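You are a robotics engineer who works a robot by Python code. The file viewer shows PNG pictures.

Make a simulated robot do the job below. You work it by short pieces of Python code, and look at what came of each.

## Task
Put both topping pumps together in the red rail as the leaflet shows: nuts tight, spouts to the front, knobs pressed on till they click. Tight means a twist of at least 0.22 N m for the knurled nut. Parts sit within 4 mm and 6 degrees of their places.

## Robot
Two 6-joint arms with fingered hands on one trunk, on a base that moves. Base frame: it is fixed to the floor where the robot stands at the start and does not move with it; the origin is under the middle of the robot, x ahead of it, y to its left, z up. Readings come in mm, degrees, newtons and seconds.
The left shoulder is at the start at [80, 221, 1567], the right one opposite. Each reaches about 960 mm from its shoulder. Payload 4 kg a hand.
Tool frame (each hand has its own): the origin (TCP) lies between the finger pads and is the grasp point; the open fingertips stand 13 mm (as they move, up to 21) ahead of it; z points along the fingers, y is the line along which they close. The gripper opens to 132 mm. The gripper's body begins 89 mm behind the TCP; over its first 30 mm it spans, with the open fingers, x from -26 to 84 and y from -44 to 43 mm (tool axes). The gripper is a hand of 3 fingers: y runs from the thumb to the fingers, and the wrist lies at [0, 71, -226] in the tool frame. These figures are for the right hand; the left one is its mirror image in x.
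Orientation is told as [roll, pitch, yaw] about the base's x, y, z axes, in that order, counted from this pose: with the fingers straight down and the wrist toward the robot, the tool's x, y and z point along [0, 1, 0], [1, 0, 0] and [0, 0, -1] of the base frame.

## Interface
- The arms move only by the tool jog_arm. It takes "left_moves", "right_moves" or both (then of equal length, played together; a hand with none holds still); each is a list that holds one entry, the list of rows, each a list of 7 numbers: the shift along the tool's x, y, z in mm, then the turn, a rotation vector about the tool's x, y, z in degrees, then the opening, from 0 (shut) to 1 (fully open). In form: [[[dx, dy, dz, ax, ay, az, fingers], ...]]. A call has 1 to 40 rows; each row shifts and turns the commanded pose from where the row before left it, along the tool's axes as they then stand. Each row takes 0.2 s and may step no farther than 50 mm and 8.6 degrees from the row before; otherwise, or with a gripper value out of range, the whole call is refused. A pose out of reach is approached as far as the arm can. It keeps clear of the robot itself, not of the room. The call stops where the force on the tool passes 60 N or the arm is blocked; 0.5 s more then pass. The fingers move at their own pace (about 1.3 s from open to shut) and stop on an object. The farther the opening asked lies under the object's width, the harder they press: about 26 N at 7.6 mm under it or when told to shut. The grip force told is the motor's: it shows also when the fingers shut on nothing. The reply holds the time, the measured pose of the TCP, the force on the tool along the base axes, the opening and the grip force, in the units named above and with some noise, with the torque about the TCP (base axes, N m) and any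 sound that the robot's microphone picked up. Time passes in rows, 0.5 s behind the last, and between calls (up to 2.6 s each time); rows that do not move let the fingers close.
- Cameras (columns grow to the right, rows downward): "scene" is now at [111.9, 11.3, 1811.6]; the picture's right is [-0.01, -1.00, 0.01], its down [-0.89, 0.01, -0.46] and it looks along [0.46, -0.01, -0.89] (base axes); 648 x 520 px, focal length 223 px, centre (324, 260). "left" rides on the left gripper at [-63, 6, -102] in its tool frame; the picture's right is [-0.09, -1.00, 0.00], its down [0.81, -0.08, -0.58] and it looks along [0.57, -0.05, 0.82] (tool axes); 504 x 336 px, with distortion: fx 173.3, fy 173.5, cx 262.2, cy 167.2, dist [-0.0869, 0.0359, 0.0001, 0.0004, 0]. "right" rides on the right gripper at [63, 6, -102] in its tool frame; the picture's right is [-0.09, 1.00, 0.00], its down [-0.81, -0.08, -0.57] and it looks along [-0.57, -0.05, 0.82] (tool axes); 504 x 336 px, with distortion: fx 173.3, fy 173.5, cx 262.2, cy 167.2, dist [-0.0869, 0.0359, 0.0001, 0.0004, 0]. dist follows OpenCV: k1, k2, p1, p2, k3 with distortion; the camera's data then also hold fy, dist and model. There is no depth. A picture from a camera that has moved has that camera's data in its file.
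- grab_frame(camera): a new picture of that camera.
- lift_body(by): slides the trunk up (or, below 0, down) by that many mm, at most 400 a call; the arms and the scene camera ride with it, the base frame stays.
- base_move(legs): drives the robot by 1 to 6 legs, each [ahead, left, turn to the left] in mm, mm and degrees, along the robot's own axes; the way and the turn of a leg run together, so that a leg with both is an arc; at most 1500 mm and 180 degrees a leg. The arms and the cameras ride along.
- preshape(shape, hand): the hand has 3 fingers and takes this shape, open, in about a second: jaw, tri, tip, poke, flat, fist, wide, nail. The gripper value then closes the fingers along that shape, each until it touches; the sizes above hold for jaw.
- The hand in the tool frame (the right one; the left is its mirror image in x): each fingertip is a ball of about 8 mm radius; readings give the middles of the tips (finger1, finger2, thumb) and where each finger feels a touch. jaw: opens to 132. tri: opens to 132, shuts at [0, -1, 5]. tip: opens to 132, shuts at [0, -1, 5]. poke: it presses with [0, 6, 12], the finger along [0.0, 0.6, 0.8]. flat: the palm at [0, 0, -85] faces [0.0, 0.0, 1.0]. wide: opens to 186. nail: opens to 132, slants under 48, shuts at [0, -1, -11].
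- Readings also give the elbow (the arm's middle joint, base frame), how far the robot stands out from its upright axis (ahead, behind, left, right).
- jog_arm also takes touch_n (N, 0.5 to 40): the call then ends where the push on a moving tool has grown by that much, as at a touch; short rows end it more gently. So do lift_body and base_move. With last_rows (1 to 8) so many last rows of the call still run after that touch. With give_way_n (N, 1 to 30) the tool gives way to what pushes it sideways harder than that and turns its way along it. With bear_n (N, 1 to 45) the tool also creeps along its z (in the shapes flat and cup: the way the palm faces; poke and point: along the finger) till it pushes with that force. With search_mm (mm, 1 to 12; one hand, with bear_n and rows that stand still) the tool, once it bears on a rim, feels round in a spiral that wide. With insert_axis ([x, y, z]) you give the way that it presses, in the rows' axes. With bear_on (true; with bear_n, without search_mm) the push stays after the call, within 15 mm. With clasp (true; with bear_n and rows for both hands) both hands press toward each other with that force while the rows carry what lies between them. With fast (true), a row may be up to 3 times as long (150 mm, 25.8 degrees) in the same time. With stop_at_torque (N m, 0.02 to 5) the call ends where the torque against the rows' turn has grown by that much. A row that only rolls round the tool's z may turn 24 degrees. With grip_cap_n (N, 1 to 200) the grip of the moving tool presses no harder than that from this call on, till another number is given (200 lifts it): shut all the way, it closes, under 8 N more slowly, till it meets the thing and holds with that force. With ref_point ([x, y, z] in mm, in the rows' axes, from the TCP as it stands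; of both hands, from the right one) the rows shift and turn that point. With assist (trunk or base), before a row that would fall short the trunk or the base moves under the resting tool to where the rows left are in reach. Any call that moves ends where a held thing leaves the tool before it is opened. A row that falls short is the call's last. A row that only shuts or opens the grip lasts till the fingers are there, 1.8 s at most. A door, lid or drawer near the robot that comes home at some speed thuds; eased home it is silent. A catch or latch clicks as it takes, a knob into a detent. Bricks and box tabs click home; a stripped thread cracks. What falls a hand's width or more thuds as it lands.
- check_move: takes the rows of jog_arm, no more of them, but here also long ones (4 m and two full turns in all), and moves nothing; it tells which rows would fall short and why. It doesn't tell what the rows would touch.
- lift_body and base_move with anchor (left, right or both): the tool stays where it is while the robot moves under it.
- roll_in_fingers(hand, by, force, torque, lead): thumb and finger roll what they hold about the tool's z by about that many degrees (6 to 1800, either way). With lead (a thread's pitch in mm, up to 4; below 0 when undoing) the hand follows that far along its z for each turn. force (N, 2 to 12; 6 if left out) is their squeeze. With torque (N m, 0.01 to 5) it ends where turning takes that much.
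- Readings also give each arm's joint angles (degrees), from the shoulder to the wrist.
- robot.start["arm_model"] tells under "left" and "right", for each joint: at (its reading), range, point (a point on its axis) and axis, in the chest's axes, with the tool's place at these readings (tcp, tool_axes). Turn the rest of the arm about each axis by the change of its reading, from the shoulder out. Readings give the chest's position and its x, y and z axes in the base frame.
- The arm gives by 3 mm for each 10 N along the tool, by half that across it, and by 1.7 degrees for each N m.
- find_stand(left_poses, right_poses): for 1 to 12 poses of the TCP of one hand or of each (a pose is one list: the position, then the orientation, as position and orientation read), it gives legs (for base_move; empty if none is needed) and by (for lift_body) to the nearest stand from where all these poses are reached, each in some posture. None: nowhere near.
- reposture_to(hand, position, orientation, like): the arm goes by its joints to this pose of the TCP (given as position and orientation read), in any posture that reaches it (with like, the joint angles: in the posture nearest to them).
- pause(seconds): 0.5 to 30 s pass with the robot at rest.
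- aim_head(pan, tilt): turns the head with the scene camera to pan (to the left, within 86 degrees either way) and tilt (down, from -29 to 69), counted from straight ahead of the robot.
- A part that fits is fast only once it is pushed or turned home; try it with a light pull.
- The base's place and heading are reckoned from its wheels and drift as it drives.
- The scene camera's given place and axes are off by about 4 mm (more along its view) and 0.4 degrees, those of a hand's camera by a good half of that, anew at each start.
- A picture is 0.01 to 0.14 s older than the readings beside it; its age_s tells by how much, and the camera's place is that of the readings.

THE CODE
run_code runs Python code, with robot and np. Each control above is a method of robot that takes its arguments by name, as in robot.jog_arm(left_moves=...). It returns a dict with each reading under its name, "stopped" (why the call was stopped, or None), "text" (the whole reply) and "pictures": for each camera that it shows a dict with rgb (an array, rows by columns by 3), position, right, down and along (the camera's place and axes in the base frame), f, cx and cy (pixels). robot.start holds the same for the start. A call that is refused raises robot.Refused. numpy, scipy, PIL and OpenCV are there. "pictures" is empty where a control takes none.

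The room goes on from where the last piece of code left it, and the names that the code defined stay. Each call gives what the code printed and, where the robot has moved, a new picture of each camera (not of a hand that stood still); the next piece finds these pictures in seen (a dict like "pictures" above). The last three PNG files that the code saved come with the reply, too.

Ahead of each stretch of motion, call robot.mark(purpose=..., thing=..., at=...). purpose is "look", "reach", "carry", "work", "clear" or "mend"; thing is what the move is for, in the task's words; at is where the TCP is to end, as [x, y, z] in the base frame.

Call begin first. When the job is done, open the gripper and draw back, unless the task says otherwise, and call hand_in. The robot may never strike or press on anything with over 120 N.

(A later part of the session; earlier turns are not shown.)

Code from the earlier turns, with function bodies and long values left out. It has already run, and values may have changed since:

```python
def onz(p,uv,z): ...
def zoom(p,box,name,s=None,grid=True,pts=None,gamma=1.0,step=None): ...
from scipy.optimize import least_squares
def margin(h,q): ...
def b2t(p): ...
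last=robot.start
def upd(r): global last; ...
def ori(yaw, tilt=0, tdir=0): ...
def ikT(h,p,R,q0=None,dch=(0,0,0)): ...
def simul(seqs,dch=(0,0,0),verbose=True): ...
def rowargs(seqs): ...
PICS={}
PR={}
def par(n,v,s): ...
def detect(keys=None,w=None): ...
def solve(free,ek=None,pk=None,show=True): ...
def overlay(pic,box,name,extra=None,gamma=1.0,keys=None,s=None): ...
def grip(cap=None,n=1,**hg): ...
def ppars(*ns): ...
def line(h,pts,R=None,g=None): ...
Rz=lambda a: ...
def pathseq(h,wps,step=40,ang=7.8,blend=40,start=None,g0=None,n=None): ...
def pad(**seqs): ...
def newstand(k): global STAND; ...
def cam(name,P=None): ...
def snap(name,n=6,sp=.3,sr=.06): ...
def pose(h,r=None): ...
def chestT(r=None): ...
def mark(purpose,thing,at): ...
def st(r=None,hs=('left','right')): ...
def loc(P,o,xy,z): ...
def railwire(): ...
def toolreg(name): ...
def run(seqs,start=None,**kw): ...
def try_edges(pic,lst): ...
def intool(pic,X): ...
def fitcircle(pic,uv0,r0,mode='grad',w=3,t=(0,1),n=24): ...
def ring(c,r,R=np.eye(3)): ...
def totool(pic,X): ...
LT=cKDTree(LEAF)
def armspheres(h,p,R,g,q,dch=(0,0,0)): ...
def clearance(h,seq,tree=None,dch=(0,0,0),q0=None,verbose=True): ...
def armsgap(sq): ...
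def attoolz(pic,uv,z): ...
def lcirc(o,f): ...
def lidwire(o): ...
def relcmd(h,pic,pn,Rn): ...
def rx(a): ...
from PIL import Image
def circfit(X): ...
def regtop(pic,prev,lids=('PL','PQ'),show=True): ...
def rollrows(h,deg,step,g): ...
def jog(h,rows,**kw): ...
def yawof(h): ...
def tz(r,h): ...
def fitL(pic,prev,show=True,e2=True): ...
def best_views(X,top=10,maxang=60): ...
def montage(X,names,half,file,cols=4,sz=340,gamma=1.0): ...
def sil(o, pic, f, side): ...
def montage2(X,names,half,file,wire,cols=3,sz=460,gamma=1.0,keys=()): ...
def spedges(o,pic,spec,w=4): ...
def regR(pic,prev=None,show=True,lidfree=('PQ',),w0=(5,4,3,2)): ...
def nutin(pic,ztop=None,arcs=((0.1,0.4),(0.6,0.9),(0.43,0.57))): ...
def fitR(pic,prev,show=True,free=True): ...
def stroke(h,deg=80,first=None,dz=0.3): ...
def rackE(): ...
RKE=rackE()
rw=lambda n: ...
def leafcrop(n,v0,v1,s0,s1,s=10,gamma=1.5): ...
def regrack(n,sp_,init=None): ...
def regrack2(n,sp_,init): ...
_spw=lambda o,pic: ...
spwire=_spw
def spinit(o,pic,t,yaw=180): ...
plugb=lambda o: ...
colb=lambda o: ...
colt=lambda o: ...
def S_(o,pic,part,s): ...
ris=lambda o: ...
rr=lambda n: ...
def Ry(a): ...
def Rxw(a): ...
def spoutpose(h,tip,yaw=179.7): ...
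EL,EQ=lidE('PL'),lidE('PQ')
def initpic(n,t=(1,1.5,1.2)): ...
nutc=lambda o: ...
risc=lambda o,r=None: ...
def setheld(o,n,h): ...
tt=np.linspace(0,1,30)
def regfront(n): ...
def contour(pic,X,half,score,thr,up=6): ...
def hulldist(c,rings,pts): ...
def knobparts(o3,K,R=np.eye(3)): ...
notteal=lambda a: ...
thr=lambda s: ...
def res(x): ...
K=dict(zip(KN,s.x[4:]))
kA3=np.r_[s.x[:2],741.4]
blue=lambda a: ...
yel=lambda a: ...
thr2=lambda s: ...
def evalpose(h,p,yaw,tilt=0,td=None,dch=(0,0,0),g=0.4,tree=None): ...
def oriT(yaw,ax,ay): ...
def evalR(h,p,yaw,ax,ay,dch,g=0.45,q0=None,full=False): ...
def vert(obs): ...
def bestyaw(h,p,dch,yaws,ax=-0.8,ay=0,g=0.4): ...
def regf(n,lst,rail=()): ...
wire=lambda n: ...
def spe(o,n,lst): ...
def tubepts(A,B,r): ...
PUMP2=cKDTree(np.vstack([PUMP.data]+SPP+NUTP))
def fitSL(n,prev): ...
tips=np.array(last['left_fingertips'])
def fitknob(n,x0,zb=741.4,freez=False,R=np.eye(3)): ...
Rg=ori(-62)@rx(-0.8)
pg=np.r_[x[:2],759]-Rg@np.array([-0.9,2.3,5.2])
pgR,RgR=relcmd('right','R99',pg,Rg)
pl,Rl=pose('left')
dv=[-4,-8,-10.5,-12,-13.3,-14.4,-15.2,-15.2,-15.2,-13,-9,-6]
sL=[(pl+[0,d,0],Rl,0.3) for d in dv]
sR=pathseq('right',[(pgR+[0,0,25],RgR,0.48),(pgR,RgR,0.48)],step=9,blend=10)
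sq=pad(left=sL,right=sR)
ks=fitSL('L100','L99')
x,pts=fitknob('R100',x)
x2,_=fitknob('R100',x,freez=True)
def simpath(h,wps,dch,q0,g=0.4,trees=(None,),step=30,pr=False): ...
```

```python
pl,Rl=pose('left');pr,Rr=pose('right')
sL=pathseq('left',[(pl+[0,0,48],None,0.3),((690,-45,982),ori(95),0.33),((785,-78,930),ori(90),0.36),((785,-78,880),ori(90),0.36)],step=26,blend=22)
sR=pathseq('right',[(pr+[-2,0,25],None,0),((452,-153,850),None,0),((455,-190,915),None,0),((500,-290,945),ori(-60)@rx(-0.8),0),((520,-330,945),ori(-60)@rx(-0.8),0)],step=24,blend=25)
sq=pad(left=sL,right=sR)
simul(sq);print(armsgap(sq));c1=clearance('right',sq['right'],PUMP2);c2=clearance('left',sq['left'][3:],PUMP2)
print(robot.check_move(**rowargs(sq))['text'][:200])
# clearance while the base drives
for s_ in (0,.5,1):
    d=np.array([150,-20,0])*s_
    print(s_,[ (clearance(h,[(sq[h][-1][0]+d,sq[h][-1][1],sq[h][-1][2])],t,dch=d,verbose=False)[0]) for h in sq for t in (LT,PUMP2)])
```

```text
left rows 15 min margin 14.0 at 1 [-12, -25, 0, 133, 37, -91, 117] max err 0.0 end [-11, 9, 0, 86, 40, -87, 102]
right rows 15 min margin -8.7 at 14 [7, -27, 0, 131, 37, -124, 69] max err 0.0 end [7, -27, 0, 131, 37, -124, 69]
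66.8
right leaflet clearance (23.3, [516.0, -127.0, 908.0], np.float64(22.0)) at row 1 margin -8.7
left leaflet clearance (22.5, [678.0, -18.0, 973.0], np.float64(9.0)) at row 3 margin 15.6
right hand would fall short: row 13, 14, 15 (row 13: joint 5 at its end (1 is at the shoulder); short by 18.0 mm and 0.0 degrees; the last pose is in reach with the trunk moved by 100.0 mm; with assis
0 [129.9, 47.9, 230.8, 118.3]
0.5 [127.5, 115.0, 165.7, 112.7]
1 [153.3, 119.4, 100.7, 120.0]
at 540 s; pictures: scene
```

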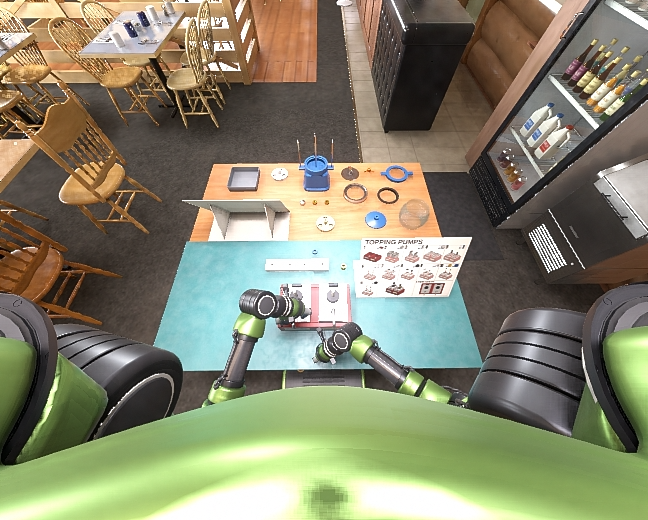

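```python
for pw,yw in (((530,-345,880),-85),((545,-345,870),-78),((560,-350,870),-75),((550,-335,850),-70)):
    sR=pathseq('right',[(pr+[-2,0,25],None,0),((452,-153,850),None,0),((455,-195,900),ori(-66),0),((490,-290,895),ori(yw+3)@rx(-0.8),0),(pw,ori(yw)@rx(-0.8),0)],step=24,blend=25)
    sq=pad(left=sL,right=sR);print(pw,yw)
    simul({'right':sq['right']});c1=clearance('right',sq['right'],PUMP2)
    print(robot.check_move(**rowargs(sq))['text'].split('left fing')[0][:200])
    d=np.array([150,-20,0])
    print([ (clearance(h,[(sq[h][-1][0]+d,sq[h][-1][1],sq[h][-1][2])],t,dch=d,verbose=False)[0]) for h in ['right'] for t in (LT,PUMP2)])
```

```text
(530, -345, 880) -85
right rows 15 min margin 11.1 at 14 [15, -30, 0, 122, 37, -104, 76] max err 0.0 end [15, -30, 0, 122, 37, -104, 76]
right leaflet clearance (21.6, [517.0, -128.0, 909.0], np.float64(22.0)) at row 1 margin 11.1
right hand would fall short: row 14, 15 (row 14: the arm would meet the robot's body; short by 17.0 mm and 1.0 degrees; the last pose is in reach with the trunk moved by 100.0 mm; with assist the robo
[61.7, 89.2]
(545, -345, 870) -78
right rows 15 min margin 8.1 at 14 [13, -26, 0, 118, 36, -107, 71] max err 0.0 end [13, -26, 0, 118, 36, -107, 71]
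right leaflet clearance (21.6, [516.0, -128.0, 910.0], np.float64(22.0)) at row 1 margin 8.1
right hand would fall short: row 14, 15 (row 14: the arm would meet the robot's body; short by 3.0 mm and 0.0 degrees; the last pose is in reach with the trunk moved by 100.0 mm; with assist the robot
[44.2, 84.9]
(560, -350, 870) -75
right rows 16 min margin 5.5 at 15 [13, -23, 0, 116, 36, -110, 70] max err 0.0 end [13, -23, 0, 116, 36, -110, 70]
right leaflet clearance (21.6, [517.0, -128.0, 909.0], np.float64(22.0)) at row 1 margin 5.5
every row is in reach

[31.6, 89.9]
(550, -335, 850) -70
right rows 16 min margin 7.8 at 15 [9, -24, 0, 114, 35, -107, 66] max err 0.0 end [9, -24, 0, 114, 35, -107, 66]
right leaflet clearance (21.5, [517.0, -128.0, 908.0], np.float64(22.0)) at row 1 margin 7.8
every row is in reach

[29.6, 69.7]
at 540 s; pictures: scene
```

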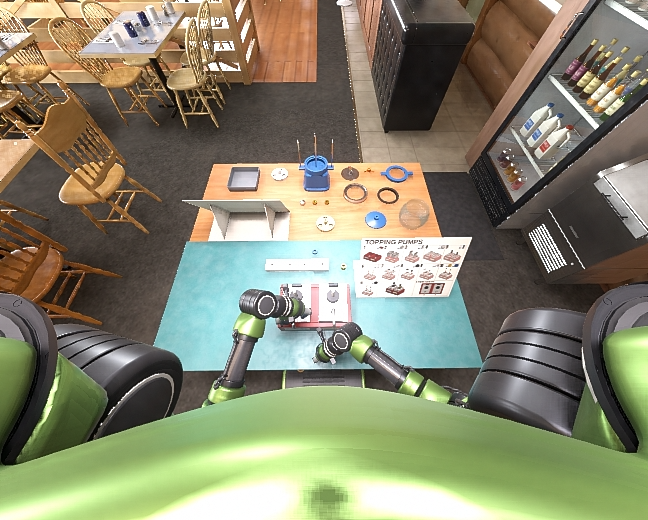

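```python
pw,yw=(530,-325,885),-72
sR=pathseq('right',[(pr+[-2,0,25],None,0),((452,-153,850),None,0),((455,-195,900),ori(-66),0),((490,-280,895),ori(yw)@rx(-0.8),0),(pw,ori(yw)@rx(-0.8),0)],step=24,blend=25)
sq=pad(left=sL,right=sR)
simul(sq);c1=clearance('right',sq['right'],PUMP2)
t_=robot.check_move(**rowargs(sq))['text'].split('left fing')[0][:200];print(t_)
d=np.array([150,-20,0]);cl=[(clearance('right',[(sq['right'][-1][0]+d*s_,sq['right'][-1][1],0)],t,dch=d*s_,verbose=False)[0]) for s_ in (.5,1) for t in (LT,PUMP2)];print(cl)
qR,_=ikT('right',np.array(pw)+d,ori(yw),[5,-25,0,120,36,-105,70],d);SR_=armspheres('right',np.array(pw)+d,ori(yw),0,qR,d)
for p_,y_ in (((661,-174,975),75),((661,-174,910),75),((848,-235,800),100)):
    qL,_=ikT('left',np.array(p_,float),ori(y_),[-40,-20,0,120,35,-80,115],d);SL_=armspheres('left',np.array(p_,float),ori(y_),.3,qL,d)
    print((np.linalg.norm(SL_[:,None,:3]-SR_[None,:,:3],axis=2)-SL_[:,None,3]-SR_[None,:,3]).min().round())
if 'every row' in t_ and min(cl)>35:
    mark('reach','blue collar',(935,-98,755))
    run(sq)
    snap('S102');snap('L102');snap('R102')
```

```text
left rows 14 min margin 14.0 at 1 [-12, -25, 0, 133, 37, -91, 117] max err 0.0 end [-11, 9, 0, 86, 40, -87, 102]
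right rows 14 min margin 6.5 at 13 [7, -28, 0, 122, 37, -108, 72] max err 0.0 end [7, -28, 0, 122, 37, -108, 72]
right leaflet clearance (21.6, [516.0, -128.0, 909.0], np.float64(22.0)) at row 1 margin 6.5
every row is in reach

[129.8, 69.7, 64.7, 77.8]
61.0
50.0
84.0
left p [784.6 -79.7 880.9] rpy [ 0.1  0.1 90.2] F [-0.5  0.   0.6] T [-0.04 -0.02 -0.01] w 46.5 gf 0.1 q [-13, 8, 0, 88, 39, -86, 103] touch None
right p [ 528.6 -324.1  884. ] rpy [ -0.2  -0.7 -72. ] F [ 0.  -1.  -0.8] T [ 0.02  0.01 -0.01] w 31.3 gf 12.4 q [10, -30, 0, 123, 36, -109, 69] touch [[9.9, 18.2, 5.3], [-8.4, 18.9, 6.4], [-0.3, -18.3, 3.8]]
t 543.3 stopped None chest z 1481.0
at 543 s; pictures: scene, right, left
```

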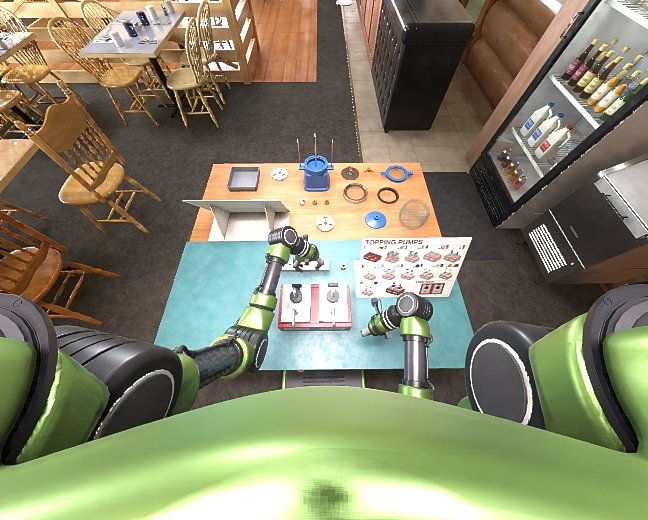

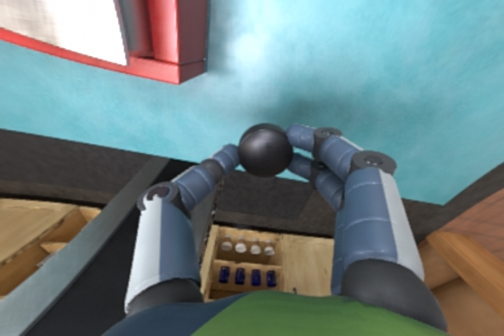

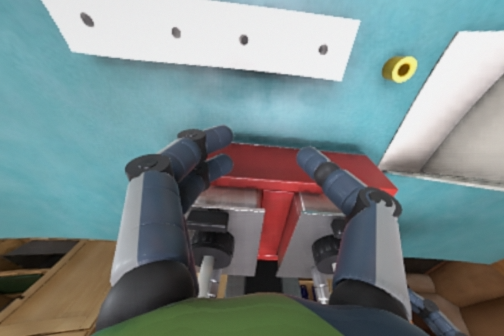

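```python
r=upd(robot.base_move(legs=[[150,-20,0]]));newstand(3);st()
print(r['robot x, y, heading'],b2t(np.r_[r['robot x, y, heading'][:2],0]).round(1),chestT()[0])
snap('S103');snap('L103');snap('R103')
overlay('L103',(0,0,504,336),'a.png',keys=[],extra=rw(0)+[ring((935.4,-97.9,753),13),ring((848.4,-235.5,763.4),13)],s=3)
overlay('R103',(0,0,504,336),'b.png',keys=[],extra=railwire()+lidwire('PQ'),s=3)
```

```text
left p [932.2 -96.3 879.3] rpy [-0.1  0.1 90.1] F [-0.3 -0.2  0.6] T [ 0.   -0.02 -0.05] w 46.5 gf 0.1 q [-12, 9, 0, 86, 39, -85, 102] touch None
right p [ 675.3 -342.2  883.8] rpy [ -0.1  -0.8 -72. ] F [0.3 0.6 0.2] T [-0.02 -0.01 -0.02] w 31.3 gf 11.9 q [10, -28, 0, 121, 36, -109, 70] touch [[9.9, 18.3, 5.4], [-8.1, 19.5, 6.4], [0.1, -18.4, 3.7]]
t 545.6 stopped None chest z 1479.4
[446.7, -31.6, 16.7] [ 419.1 -157.9    0. ] [ 420.93 -154.76 1479.4 ]
at 546 s; pictures: scene, right, left, a.png, b.png
```

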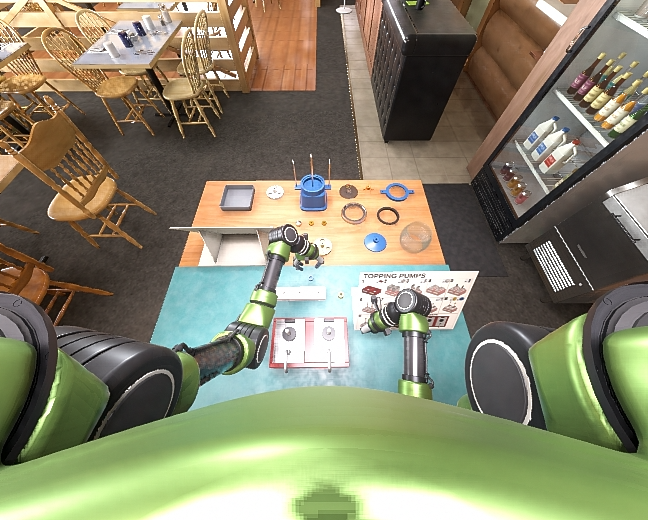

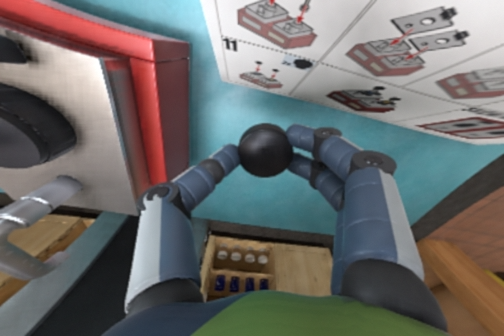

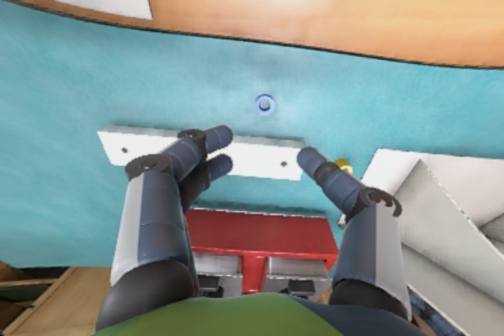

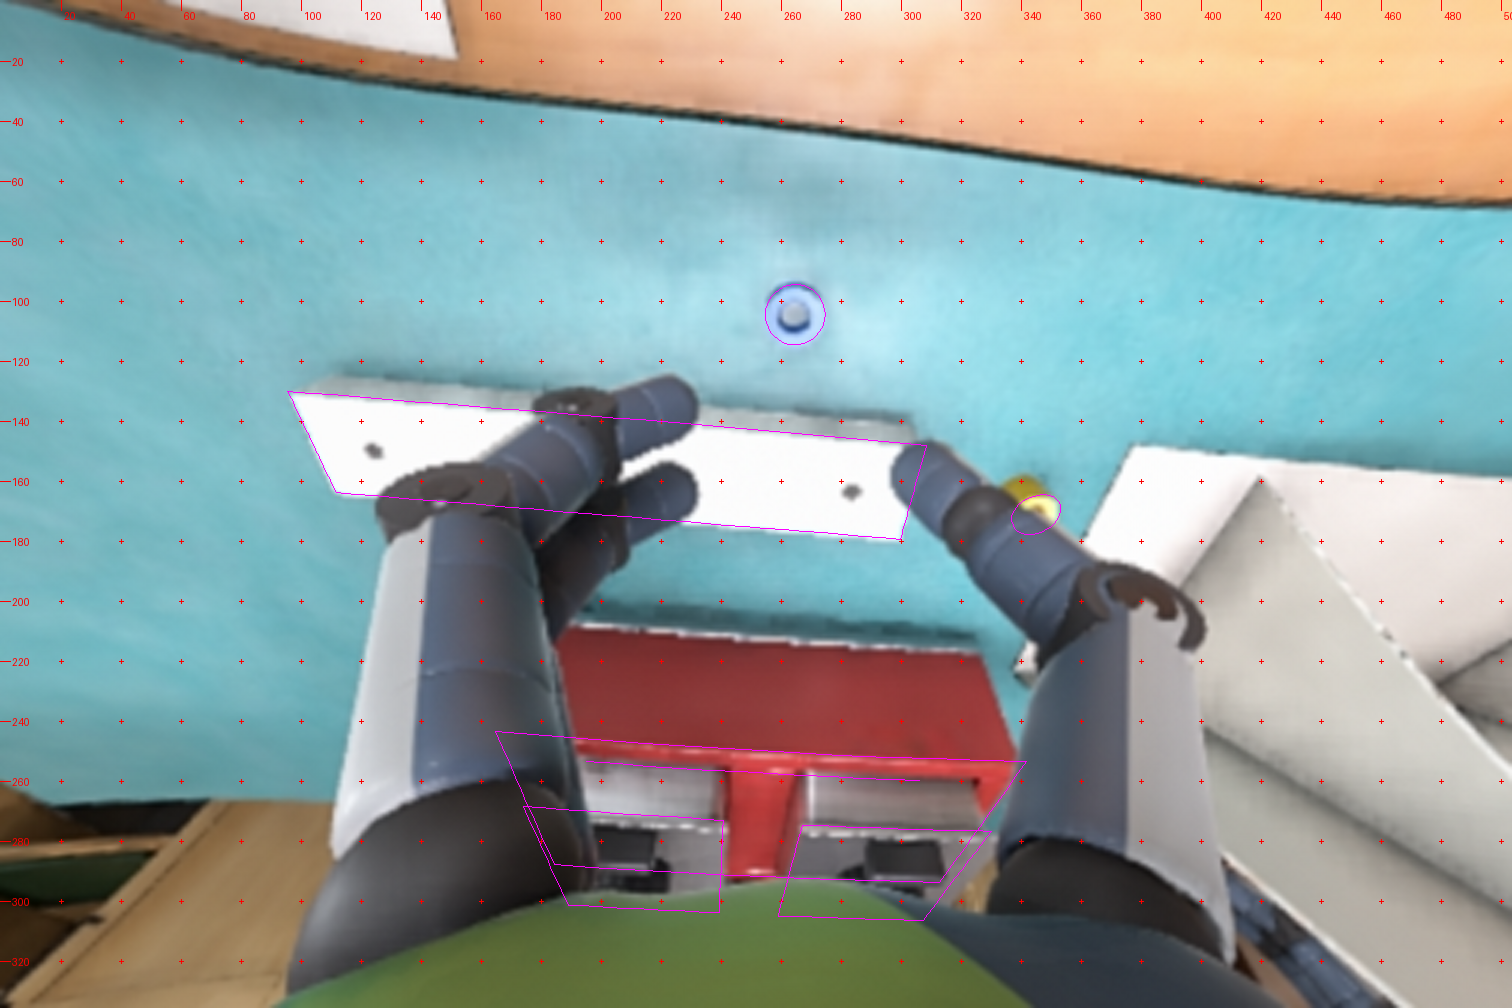

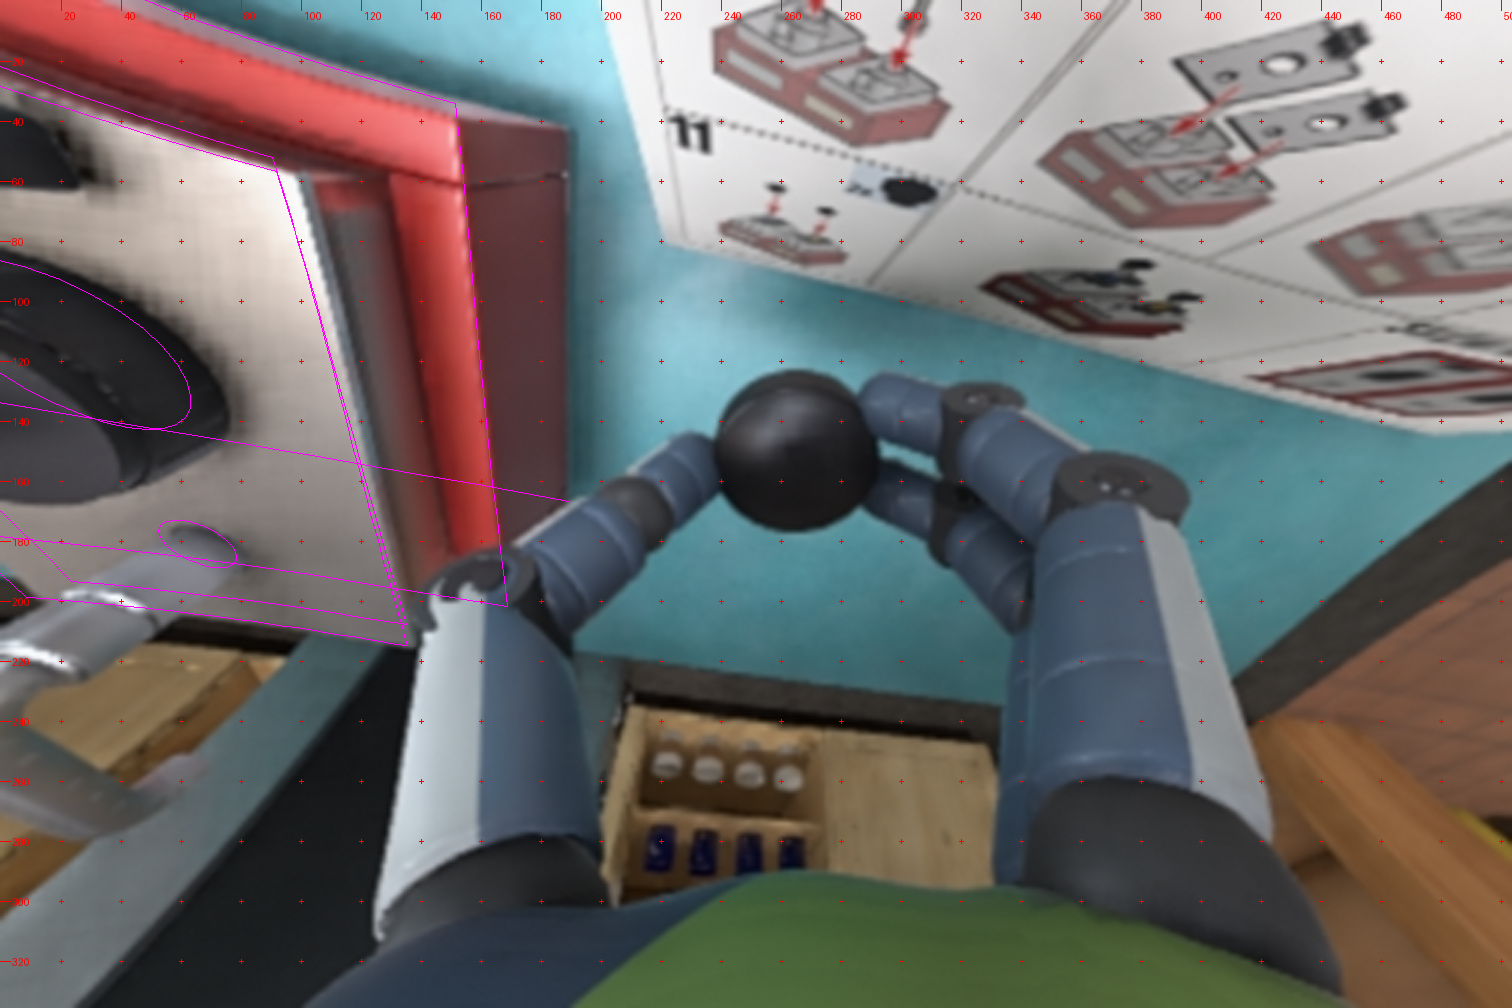

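```python
print(last['chest axes'],last['chest position'])
SH={'left':np.array([500.,66]),'right':np.array([500.,-376])}
initpic('L103',(0,0,0))
ks=try_edges('L103',[(RKE[0],.02,.1,3,'grad',2),(RKE[0],.68,.97,6,'grad',2),(RKE[2],.04,.35,6,'grad',2),(RKE[2],.75,.97,5,'grad',2),(RKE[3],.1,.9,5,'grad',2)])
for w in (2,1.5): detect(ks,w=w);solve(ppars('L103'),ks,[],show=False)
print([round(PR[k],2) for k in ppars('L103')])
cc,rr_=fitcircle('L103',(264.3,104.3),5.3,w=2);bl=onz(cam('L103'),cc,753.2);print(cc,rr_,bl.round(1))
Rg=ori(90)@rx(-1.0);pg=np.r_[bl[:2],750]-Rg@np.array([1,2.0,5.2])
pgL,RgL=relcmd('left','L103',pg,Rg);print(pgL.round(1))
mark('reach','blue collar',pgL)
sq={'left':pathseq('left',[(pgL+[0,0,50],RgL,0.36),(pgL+[0,0,9],RgL,0.34)],step=26,blend=15)}
print(robot.check_move(**rowargs(sq))['text'][:30])
run(sq)
r=run(line('left',[(pgL-[0,0,3],2.5)],RgL),touch_n=2.5)
snap('L104');zoom(PICS['L104'],(200,90,340,210),'a.png')
```

```text
[[0.9584, 0.2853, -0.0005], [-0.2853, 0.9584, 0.0001], [0.0005, 0.0001, 1.0]] [448.1, -28.6, 1479.4]
[0.44, 0.52, -0.85, 0.08, -0.02, 0.04]
[264.06 104.63] 5.956272850916887 [936.4 -96.6 753.2]
[936.7 -99.3 756.1]
every row is in reach
left fin
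left p [ 938.1 -101.2  767.2] rpy [ 0.1 -0.8 90.1] F [0.6 0.6 0.2] T [0.   0.   0.03] w 46.5 gf 0.0 q [-13, 14, 0, 59, 41, -69, 90] touch None
t 547.9 stopped None chest z 1479.0
left p [936.5 -97.7 756. ] rpy [ 0.3 -1.3 90.2] F [-0.3  0.1  0. ] T [-0.01  0.01 -0.01] w 46.4 gf 0.0 q [-13, 15, 0, 56, 41, -68, 88] touch None
t 549.8 stopped stopped in row 6 (left hand): the force on the tool changed by as much as was asked; the commanded pose now lies on the row's line, as far along as the tool got chest z 1478.9
at 550 s; pictures: scene, left, a.png
```

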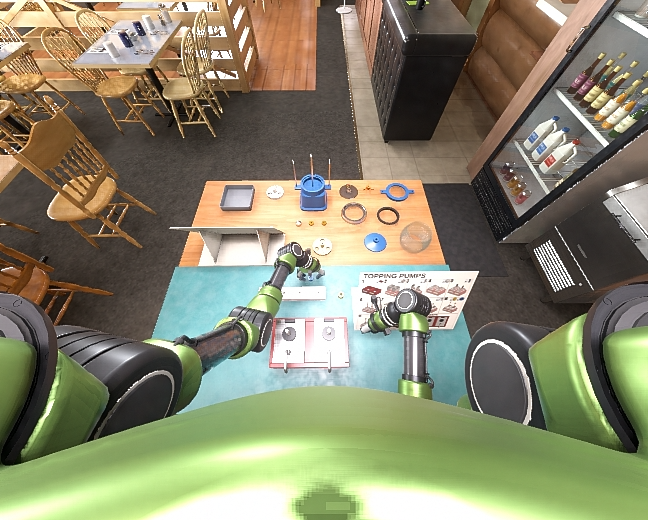

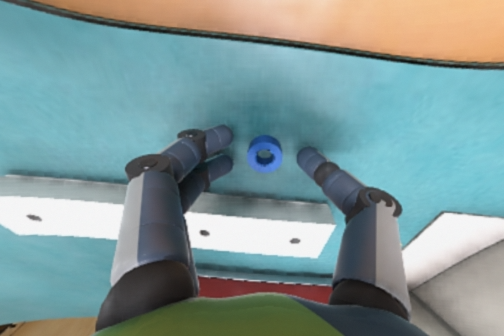

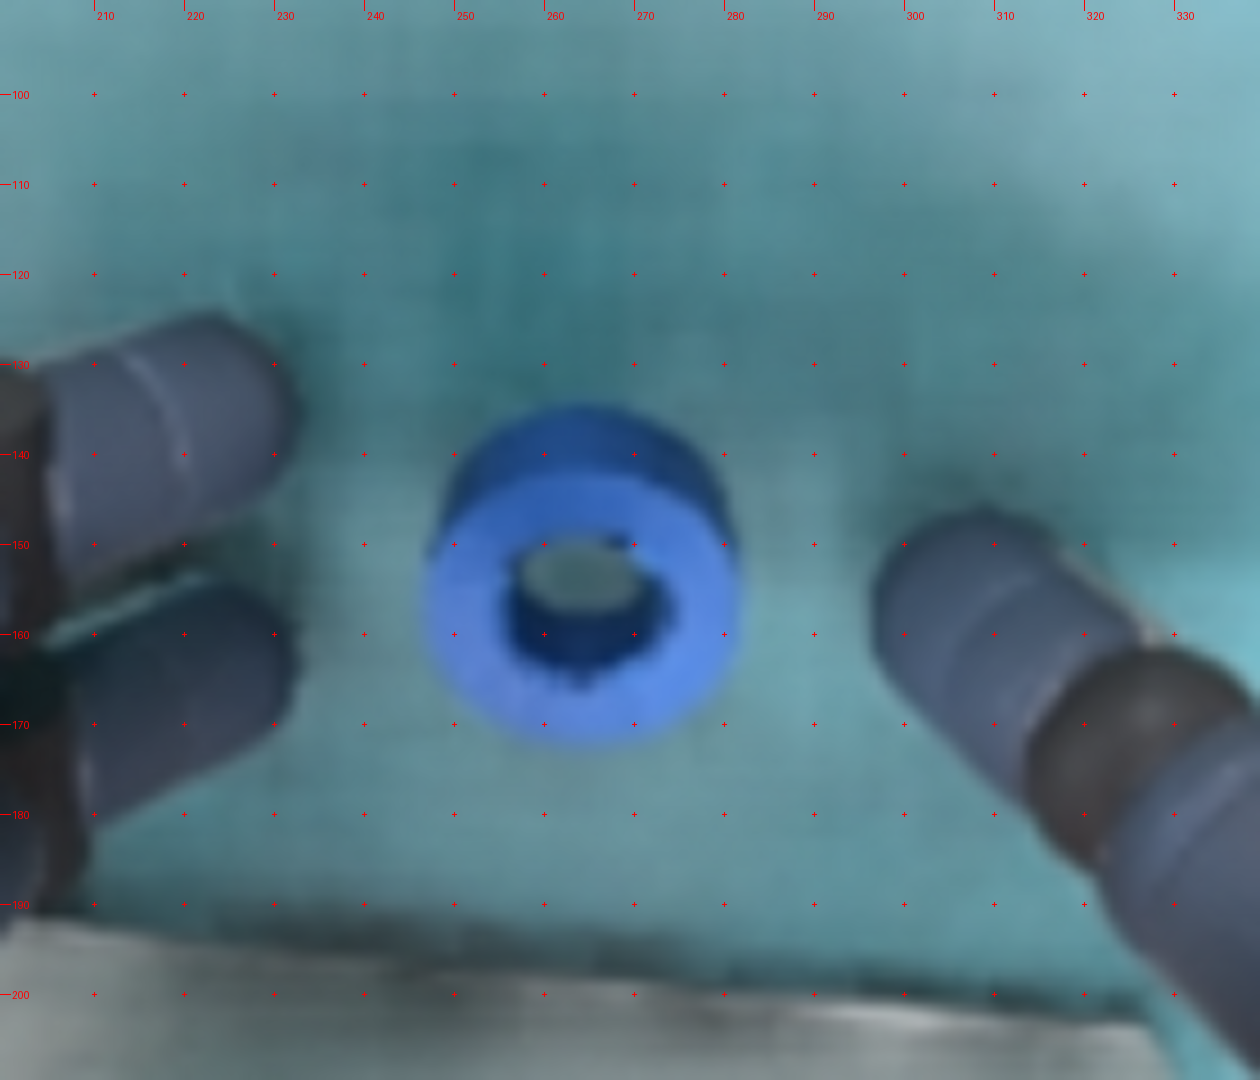

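```python
grip(cap=7,left=0.0)
snap('L105');zoom(PICS['L105'],(215,110,315,200),'a.png')
def rodtop(o): return lcirc(o,lambda P:(P[o+'tx'],P[o+'ty'],P[o+'th'],P['rodr']))
for o in('PL','PQ'): par(o+'tx',0,2);par(o+'ty',0,2);par(o+'th',75,3)
par('rodr',5.9,.3)
rods=lambda n:[rodtop(o)(PR,tt) for o in ('PL','PQ')]
montage2((661,-30,944),['L93','L95','L96','L79'],14,'b.png',rods,cols=4,sz=345,gamma=3);A=np.array(Image.open('b.png'))
montage2((661,-174,944),['R93','R96','R98','R88'],14,'b.png',rods,cols=4,sz=345,gamma=3);B=np.array(Image.open('b.png'));Image.fromarray(np.vstack([A,B])).save('b.png')
```

```text
left p [936.3 -97.7 756.1] rpy [ 0.3 -1.4 90.2] F [-0.1  0.1  0. ] T [0.02 0.05 0.03] w 19.2 gf 5.8 q [-13, 15, 0, 56, 41, -68, 88] touch [[-8.1, 11.3, 4.5], [8.9, 13.9, 4.5], [0.8, -9.8, 3.9]]
t 551.7 stopped None chest z 1479.0
left tips [[-12.0, 16.9, 5.1], [11.9, 18.8, 5.2], [-0.1, -16.1, 4.1]]
at 552 s; pictures: scene, left, a.png, b.png
```

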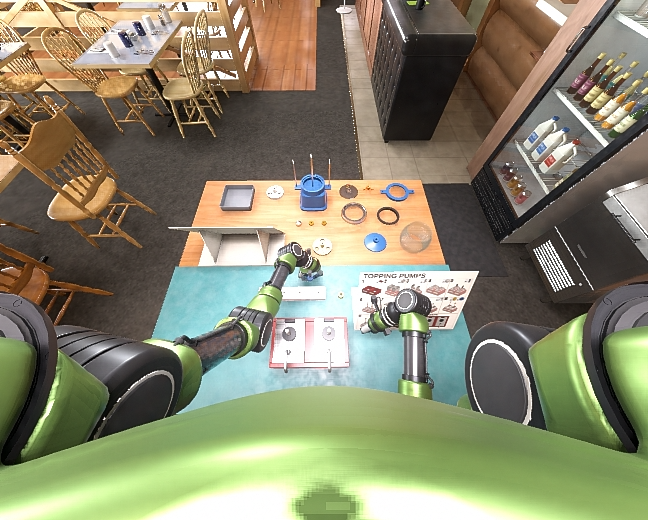

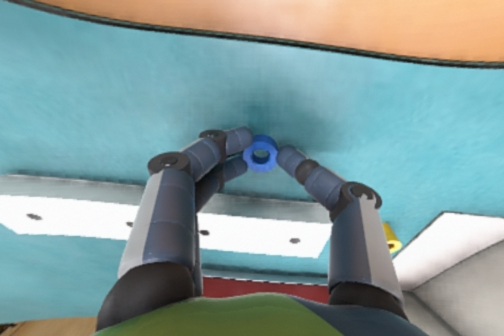

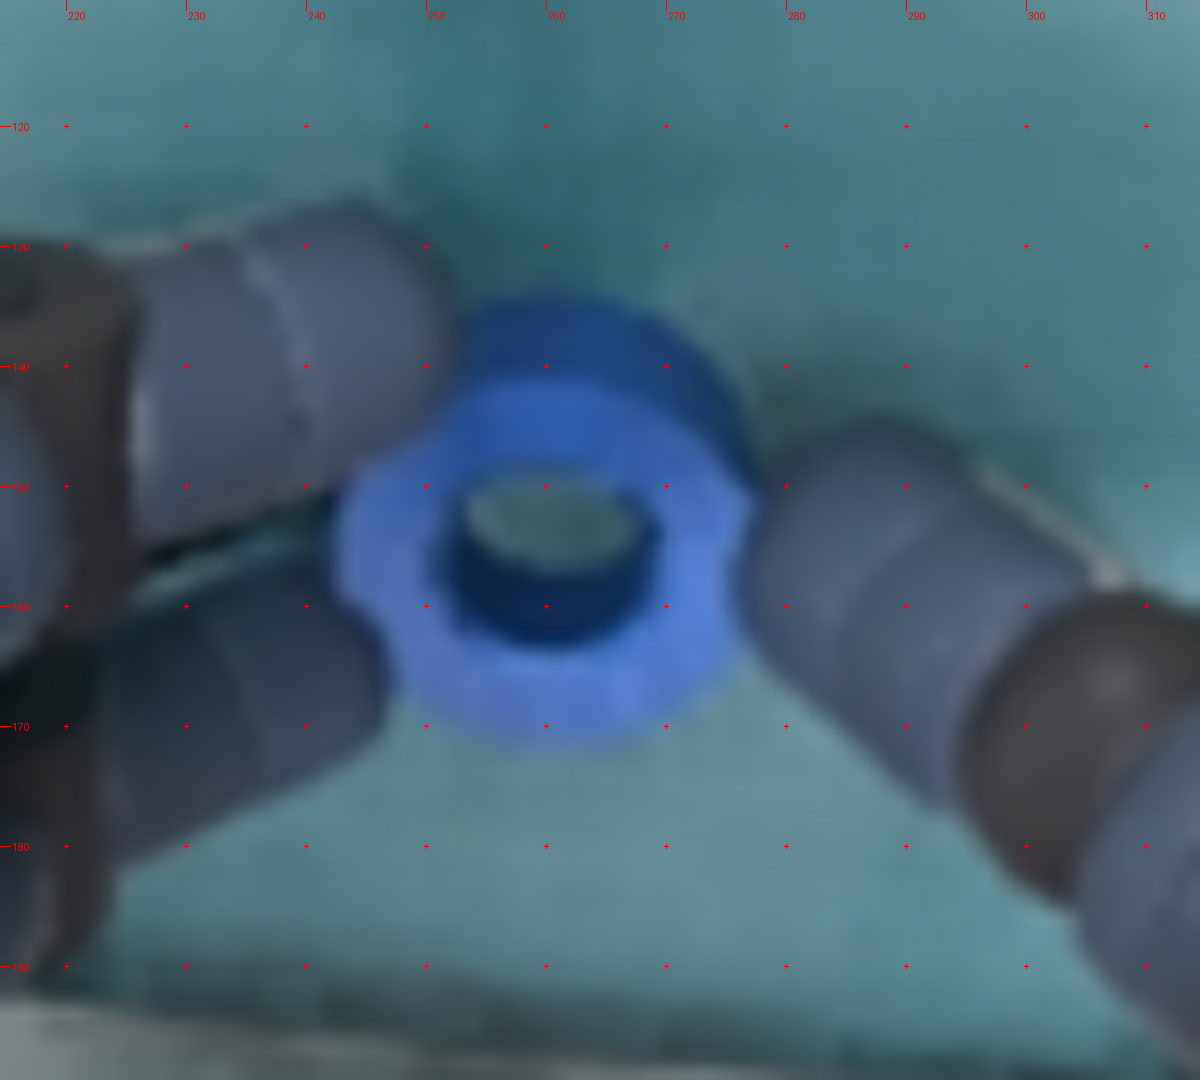

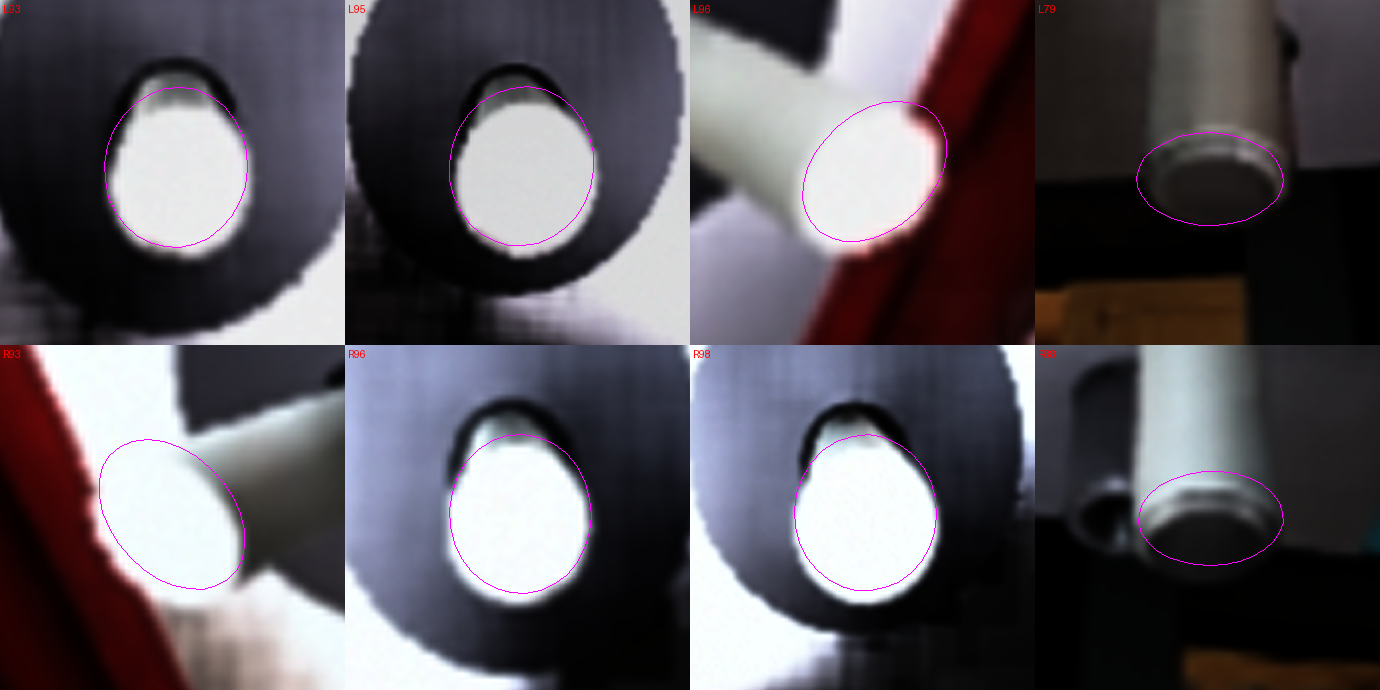

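```python
PR['PLtx']=PR['PQtx']=0.8;PR['rodr']=5.75
kt=[]
for o,ns in (('PL',('L93','L95')),('PQ',('R96','R98'))):
    for n in ns: kt+=try_edges(n,[(rodtop(o),-.27,.27,12,'grad',2)])
kt+=try_edges('L96',[(rodtop('PL'),.0,.35,8,'grad',2)])+try_edges('R93',[(rodtop('PQ'),.7,.92,6,'grad',2)])
for w in (2.5,1.5): detect(kt,w=w);solve([o+k for o in('PL','PQ') for k in('tx','ty','th')]+['rodr'],kt,[],show=(w==1.5))
rodL=loc(PR,'PL',[[PR['PLtx'],PR['PLty']]],PR['PLth'])[0];rodR=loc(PR,'PQ',[[PR['PQtx'],PR['PQty']]],PR['PQth'])[0];print(rodL.round(1),rodR.round(1))
initpic('L105',(0,0,0))
ct=attoolz('L105',(260.2,156.6),1.8);print('collar top in tool',ct.round(2))
Rb=Rz(-10)@pose('left')[1]
pH=rodL+[0,0,10]-Rb@(ct+[0,0,12])-[1,1.5,1.5];print(pH.round(1))
pl,Rl=pose('left')
sq={'left':pathseq('left',[(pl+[0,0,60],None,0),((860,-80,900),None,0),((730,-42,978),Rb,0),(pH+[0,0,8],Rb,0),(pH,Rb,0)],step=30,blend=25)}
simul(sq);c1=clearance('left',sq['left'],PUMP2)
t_=robot.check_move(**rowargs(sq))['text'].split('left fing')[0][:250];print(t_)
```

```text
PLtx=0.99±0.09  PLty=0.50±0.06  PLth=74.82±0.29  PQtx=0.65±0.09  PQty=-0.11±0.05  PQth=77.23±0.26  rodr=5.90±0.05
rms px {'R93_11x': 0.59}
[660.3 -30.7 945. ] [ 660.4 -174.1  946.6]
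collar top in tool [1.43 2.27 1.8 ]
[660.4 -35.  967.2]
left rows 15 min margin 7.0 at 11 [-8, -19, 0, 131, 42, -108, 103] max err 0.0 end [-9, -29, 0, 136, 40, -104, 100]
left leaflet clearance (8.2, [659.0, -43.0, 962.0], np.float64(9.0)) at row 14 margin 7.0
every row is in reach
at 552 s; pictures: scene
```

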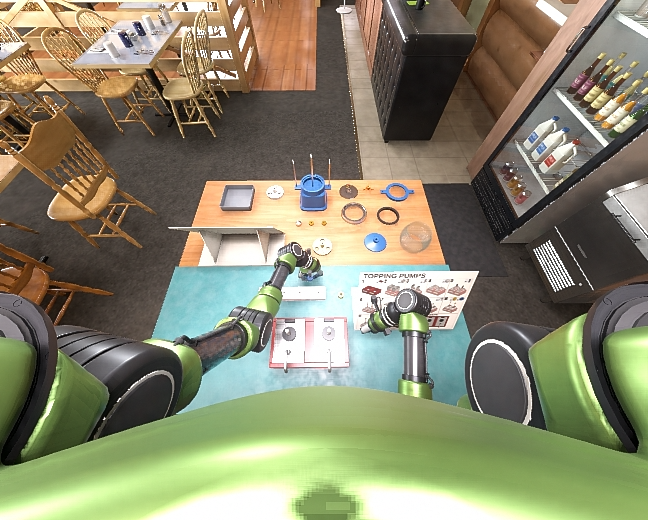

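```python
mark('carry','blue collar',(660.4,-34,907))
sq['left']=[(pl+[0,0,4],Rl,0.0)]+sq['left']
run(sq,grip_cap_n=8)
snap('L106');snap('R106');initpic('L106')
zoom(PICS['L106'],(100,0,504,240),'a.png');zoom(PICS['L106'],(225,110,300,190),'b.png')
```

```text
left p [658.9 -35.1 963.9] rpy [-0.1 -1.3 79.9] F [-0.2 -0.6 -0.5] T [ 0.   -0.02  0.03] w 18.0 gf 8.1 q [-13, -32, 0, 137, 39, -100, 101] touch [[-7.7, 12.9, 5.6], [9.3, 14.7, 5.4], [0.5, -8.0, 4.0]]
t 555.5 stopped None chest z 1479.6
at 556 s; pictures: scene, left, a.png, b.png
```

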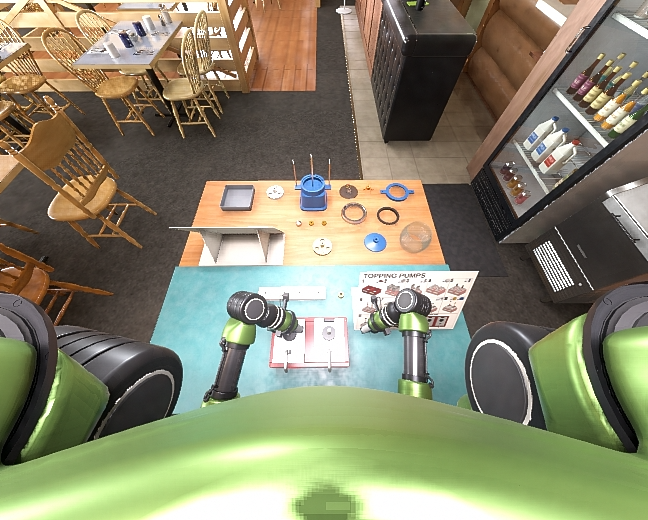

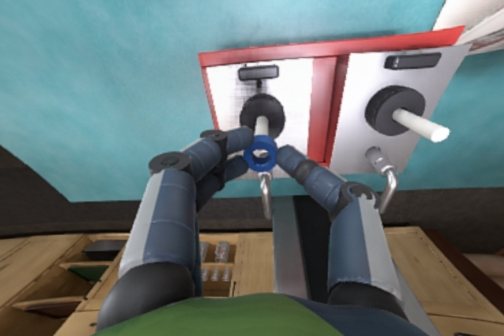

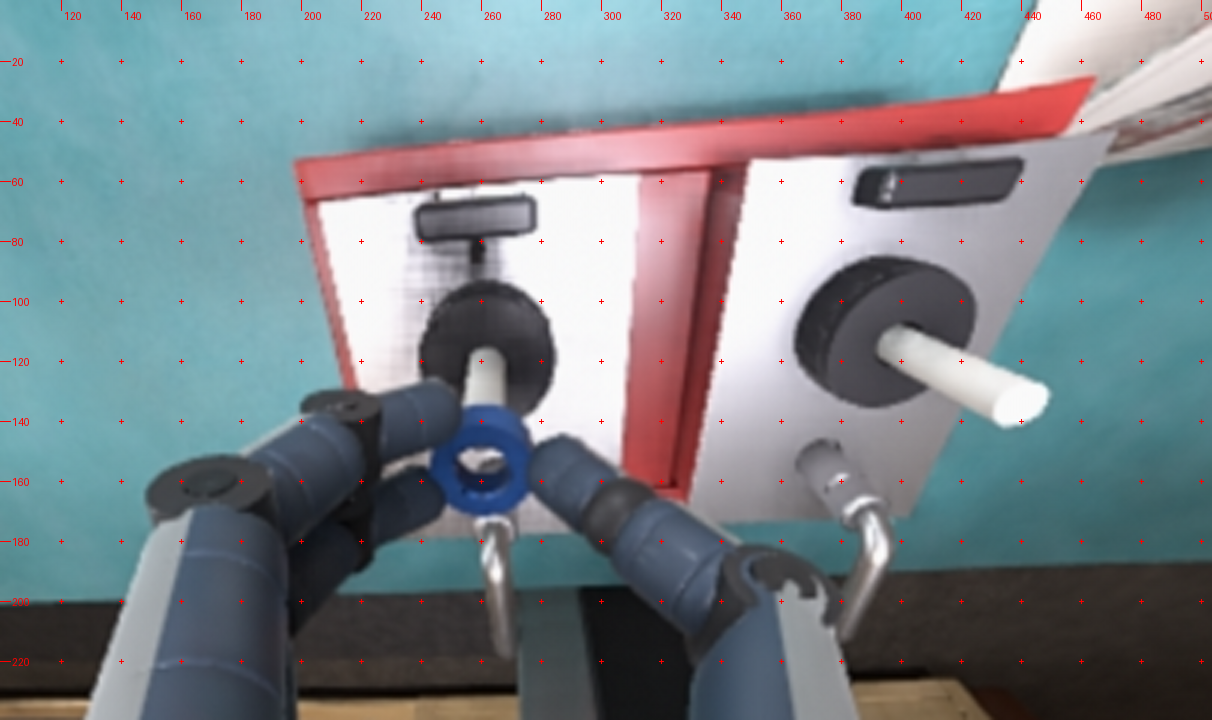

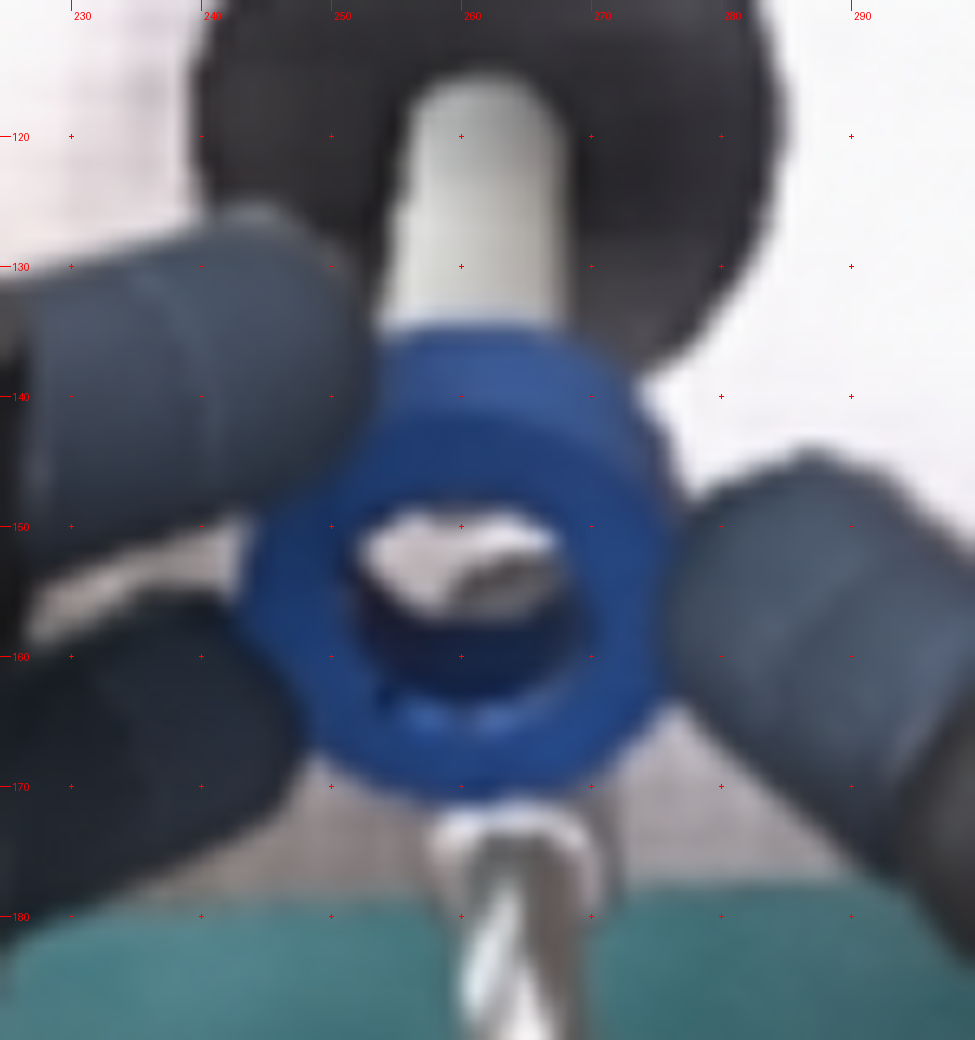

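```python
def regtopL(n):
    return regf(n,[(EL[0],.03,.22,3),(EL[0],.78,.97,3),(EL[1],.03,.5,8),(EL[3],.62,.97,6),(EQ[3],.1,.97,12),(EQ[1],.05,.3,4),(EQ[1],.65,.95,5),(EQ[2],.05,.3,4),(EQ[0],.03,.25,3)],rail=[(2,.03,.97,20,'teal')])
ks=regtopL('L106')
hole=lambda n,ct,hgt,ax=np.array([0,0,1.]):[totool(n,ring(ct+ax*z,r)) for z,r in ((0,13),(0,6.7),(hgt,13),(hgt,6.7))]
ax_=toolreg('L105')[1].T@[0,0,-1.]
cb=totool('L106',ct+ax_*12)[0];print('collar bottom',cb.round(2),'rod',rodL.round(2))
overlay('L106',(190,10,470,230),'a.png',keys=ks,extra=rods(0)+spwire('SL','L106')+spwire('SR','L106'))
overlay('L106',(225,110,300,190),'b.png',keys=[],extra=hole('L106',ct,12,ax_)+[ring(rodL-[0,0,z],5.9) for z in (0,15,30,51)])
```

```text
rms px {'L106_7x': 0.77, 'L106_8x': 0.51, 'L106_9x': 0.56}
L106 [1.93, 1.26, 1.36, 0.04, 0.11, -0.12] [660.9 -34.  965.2]
collar bottom [659.98 -31.51 951.45] rod [660.33 -30.73 944.97]
at 556 s; pictures: a.png, b.png
```

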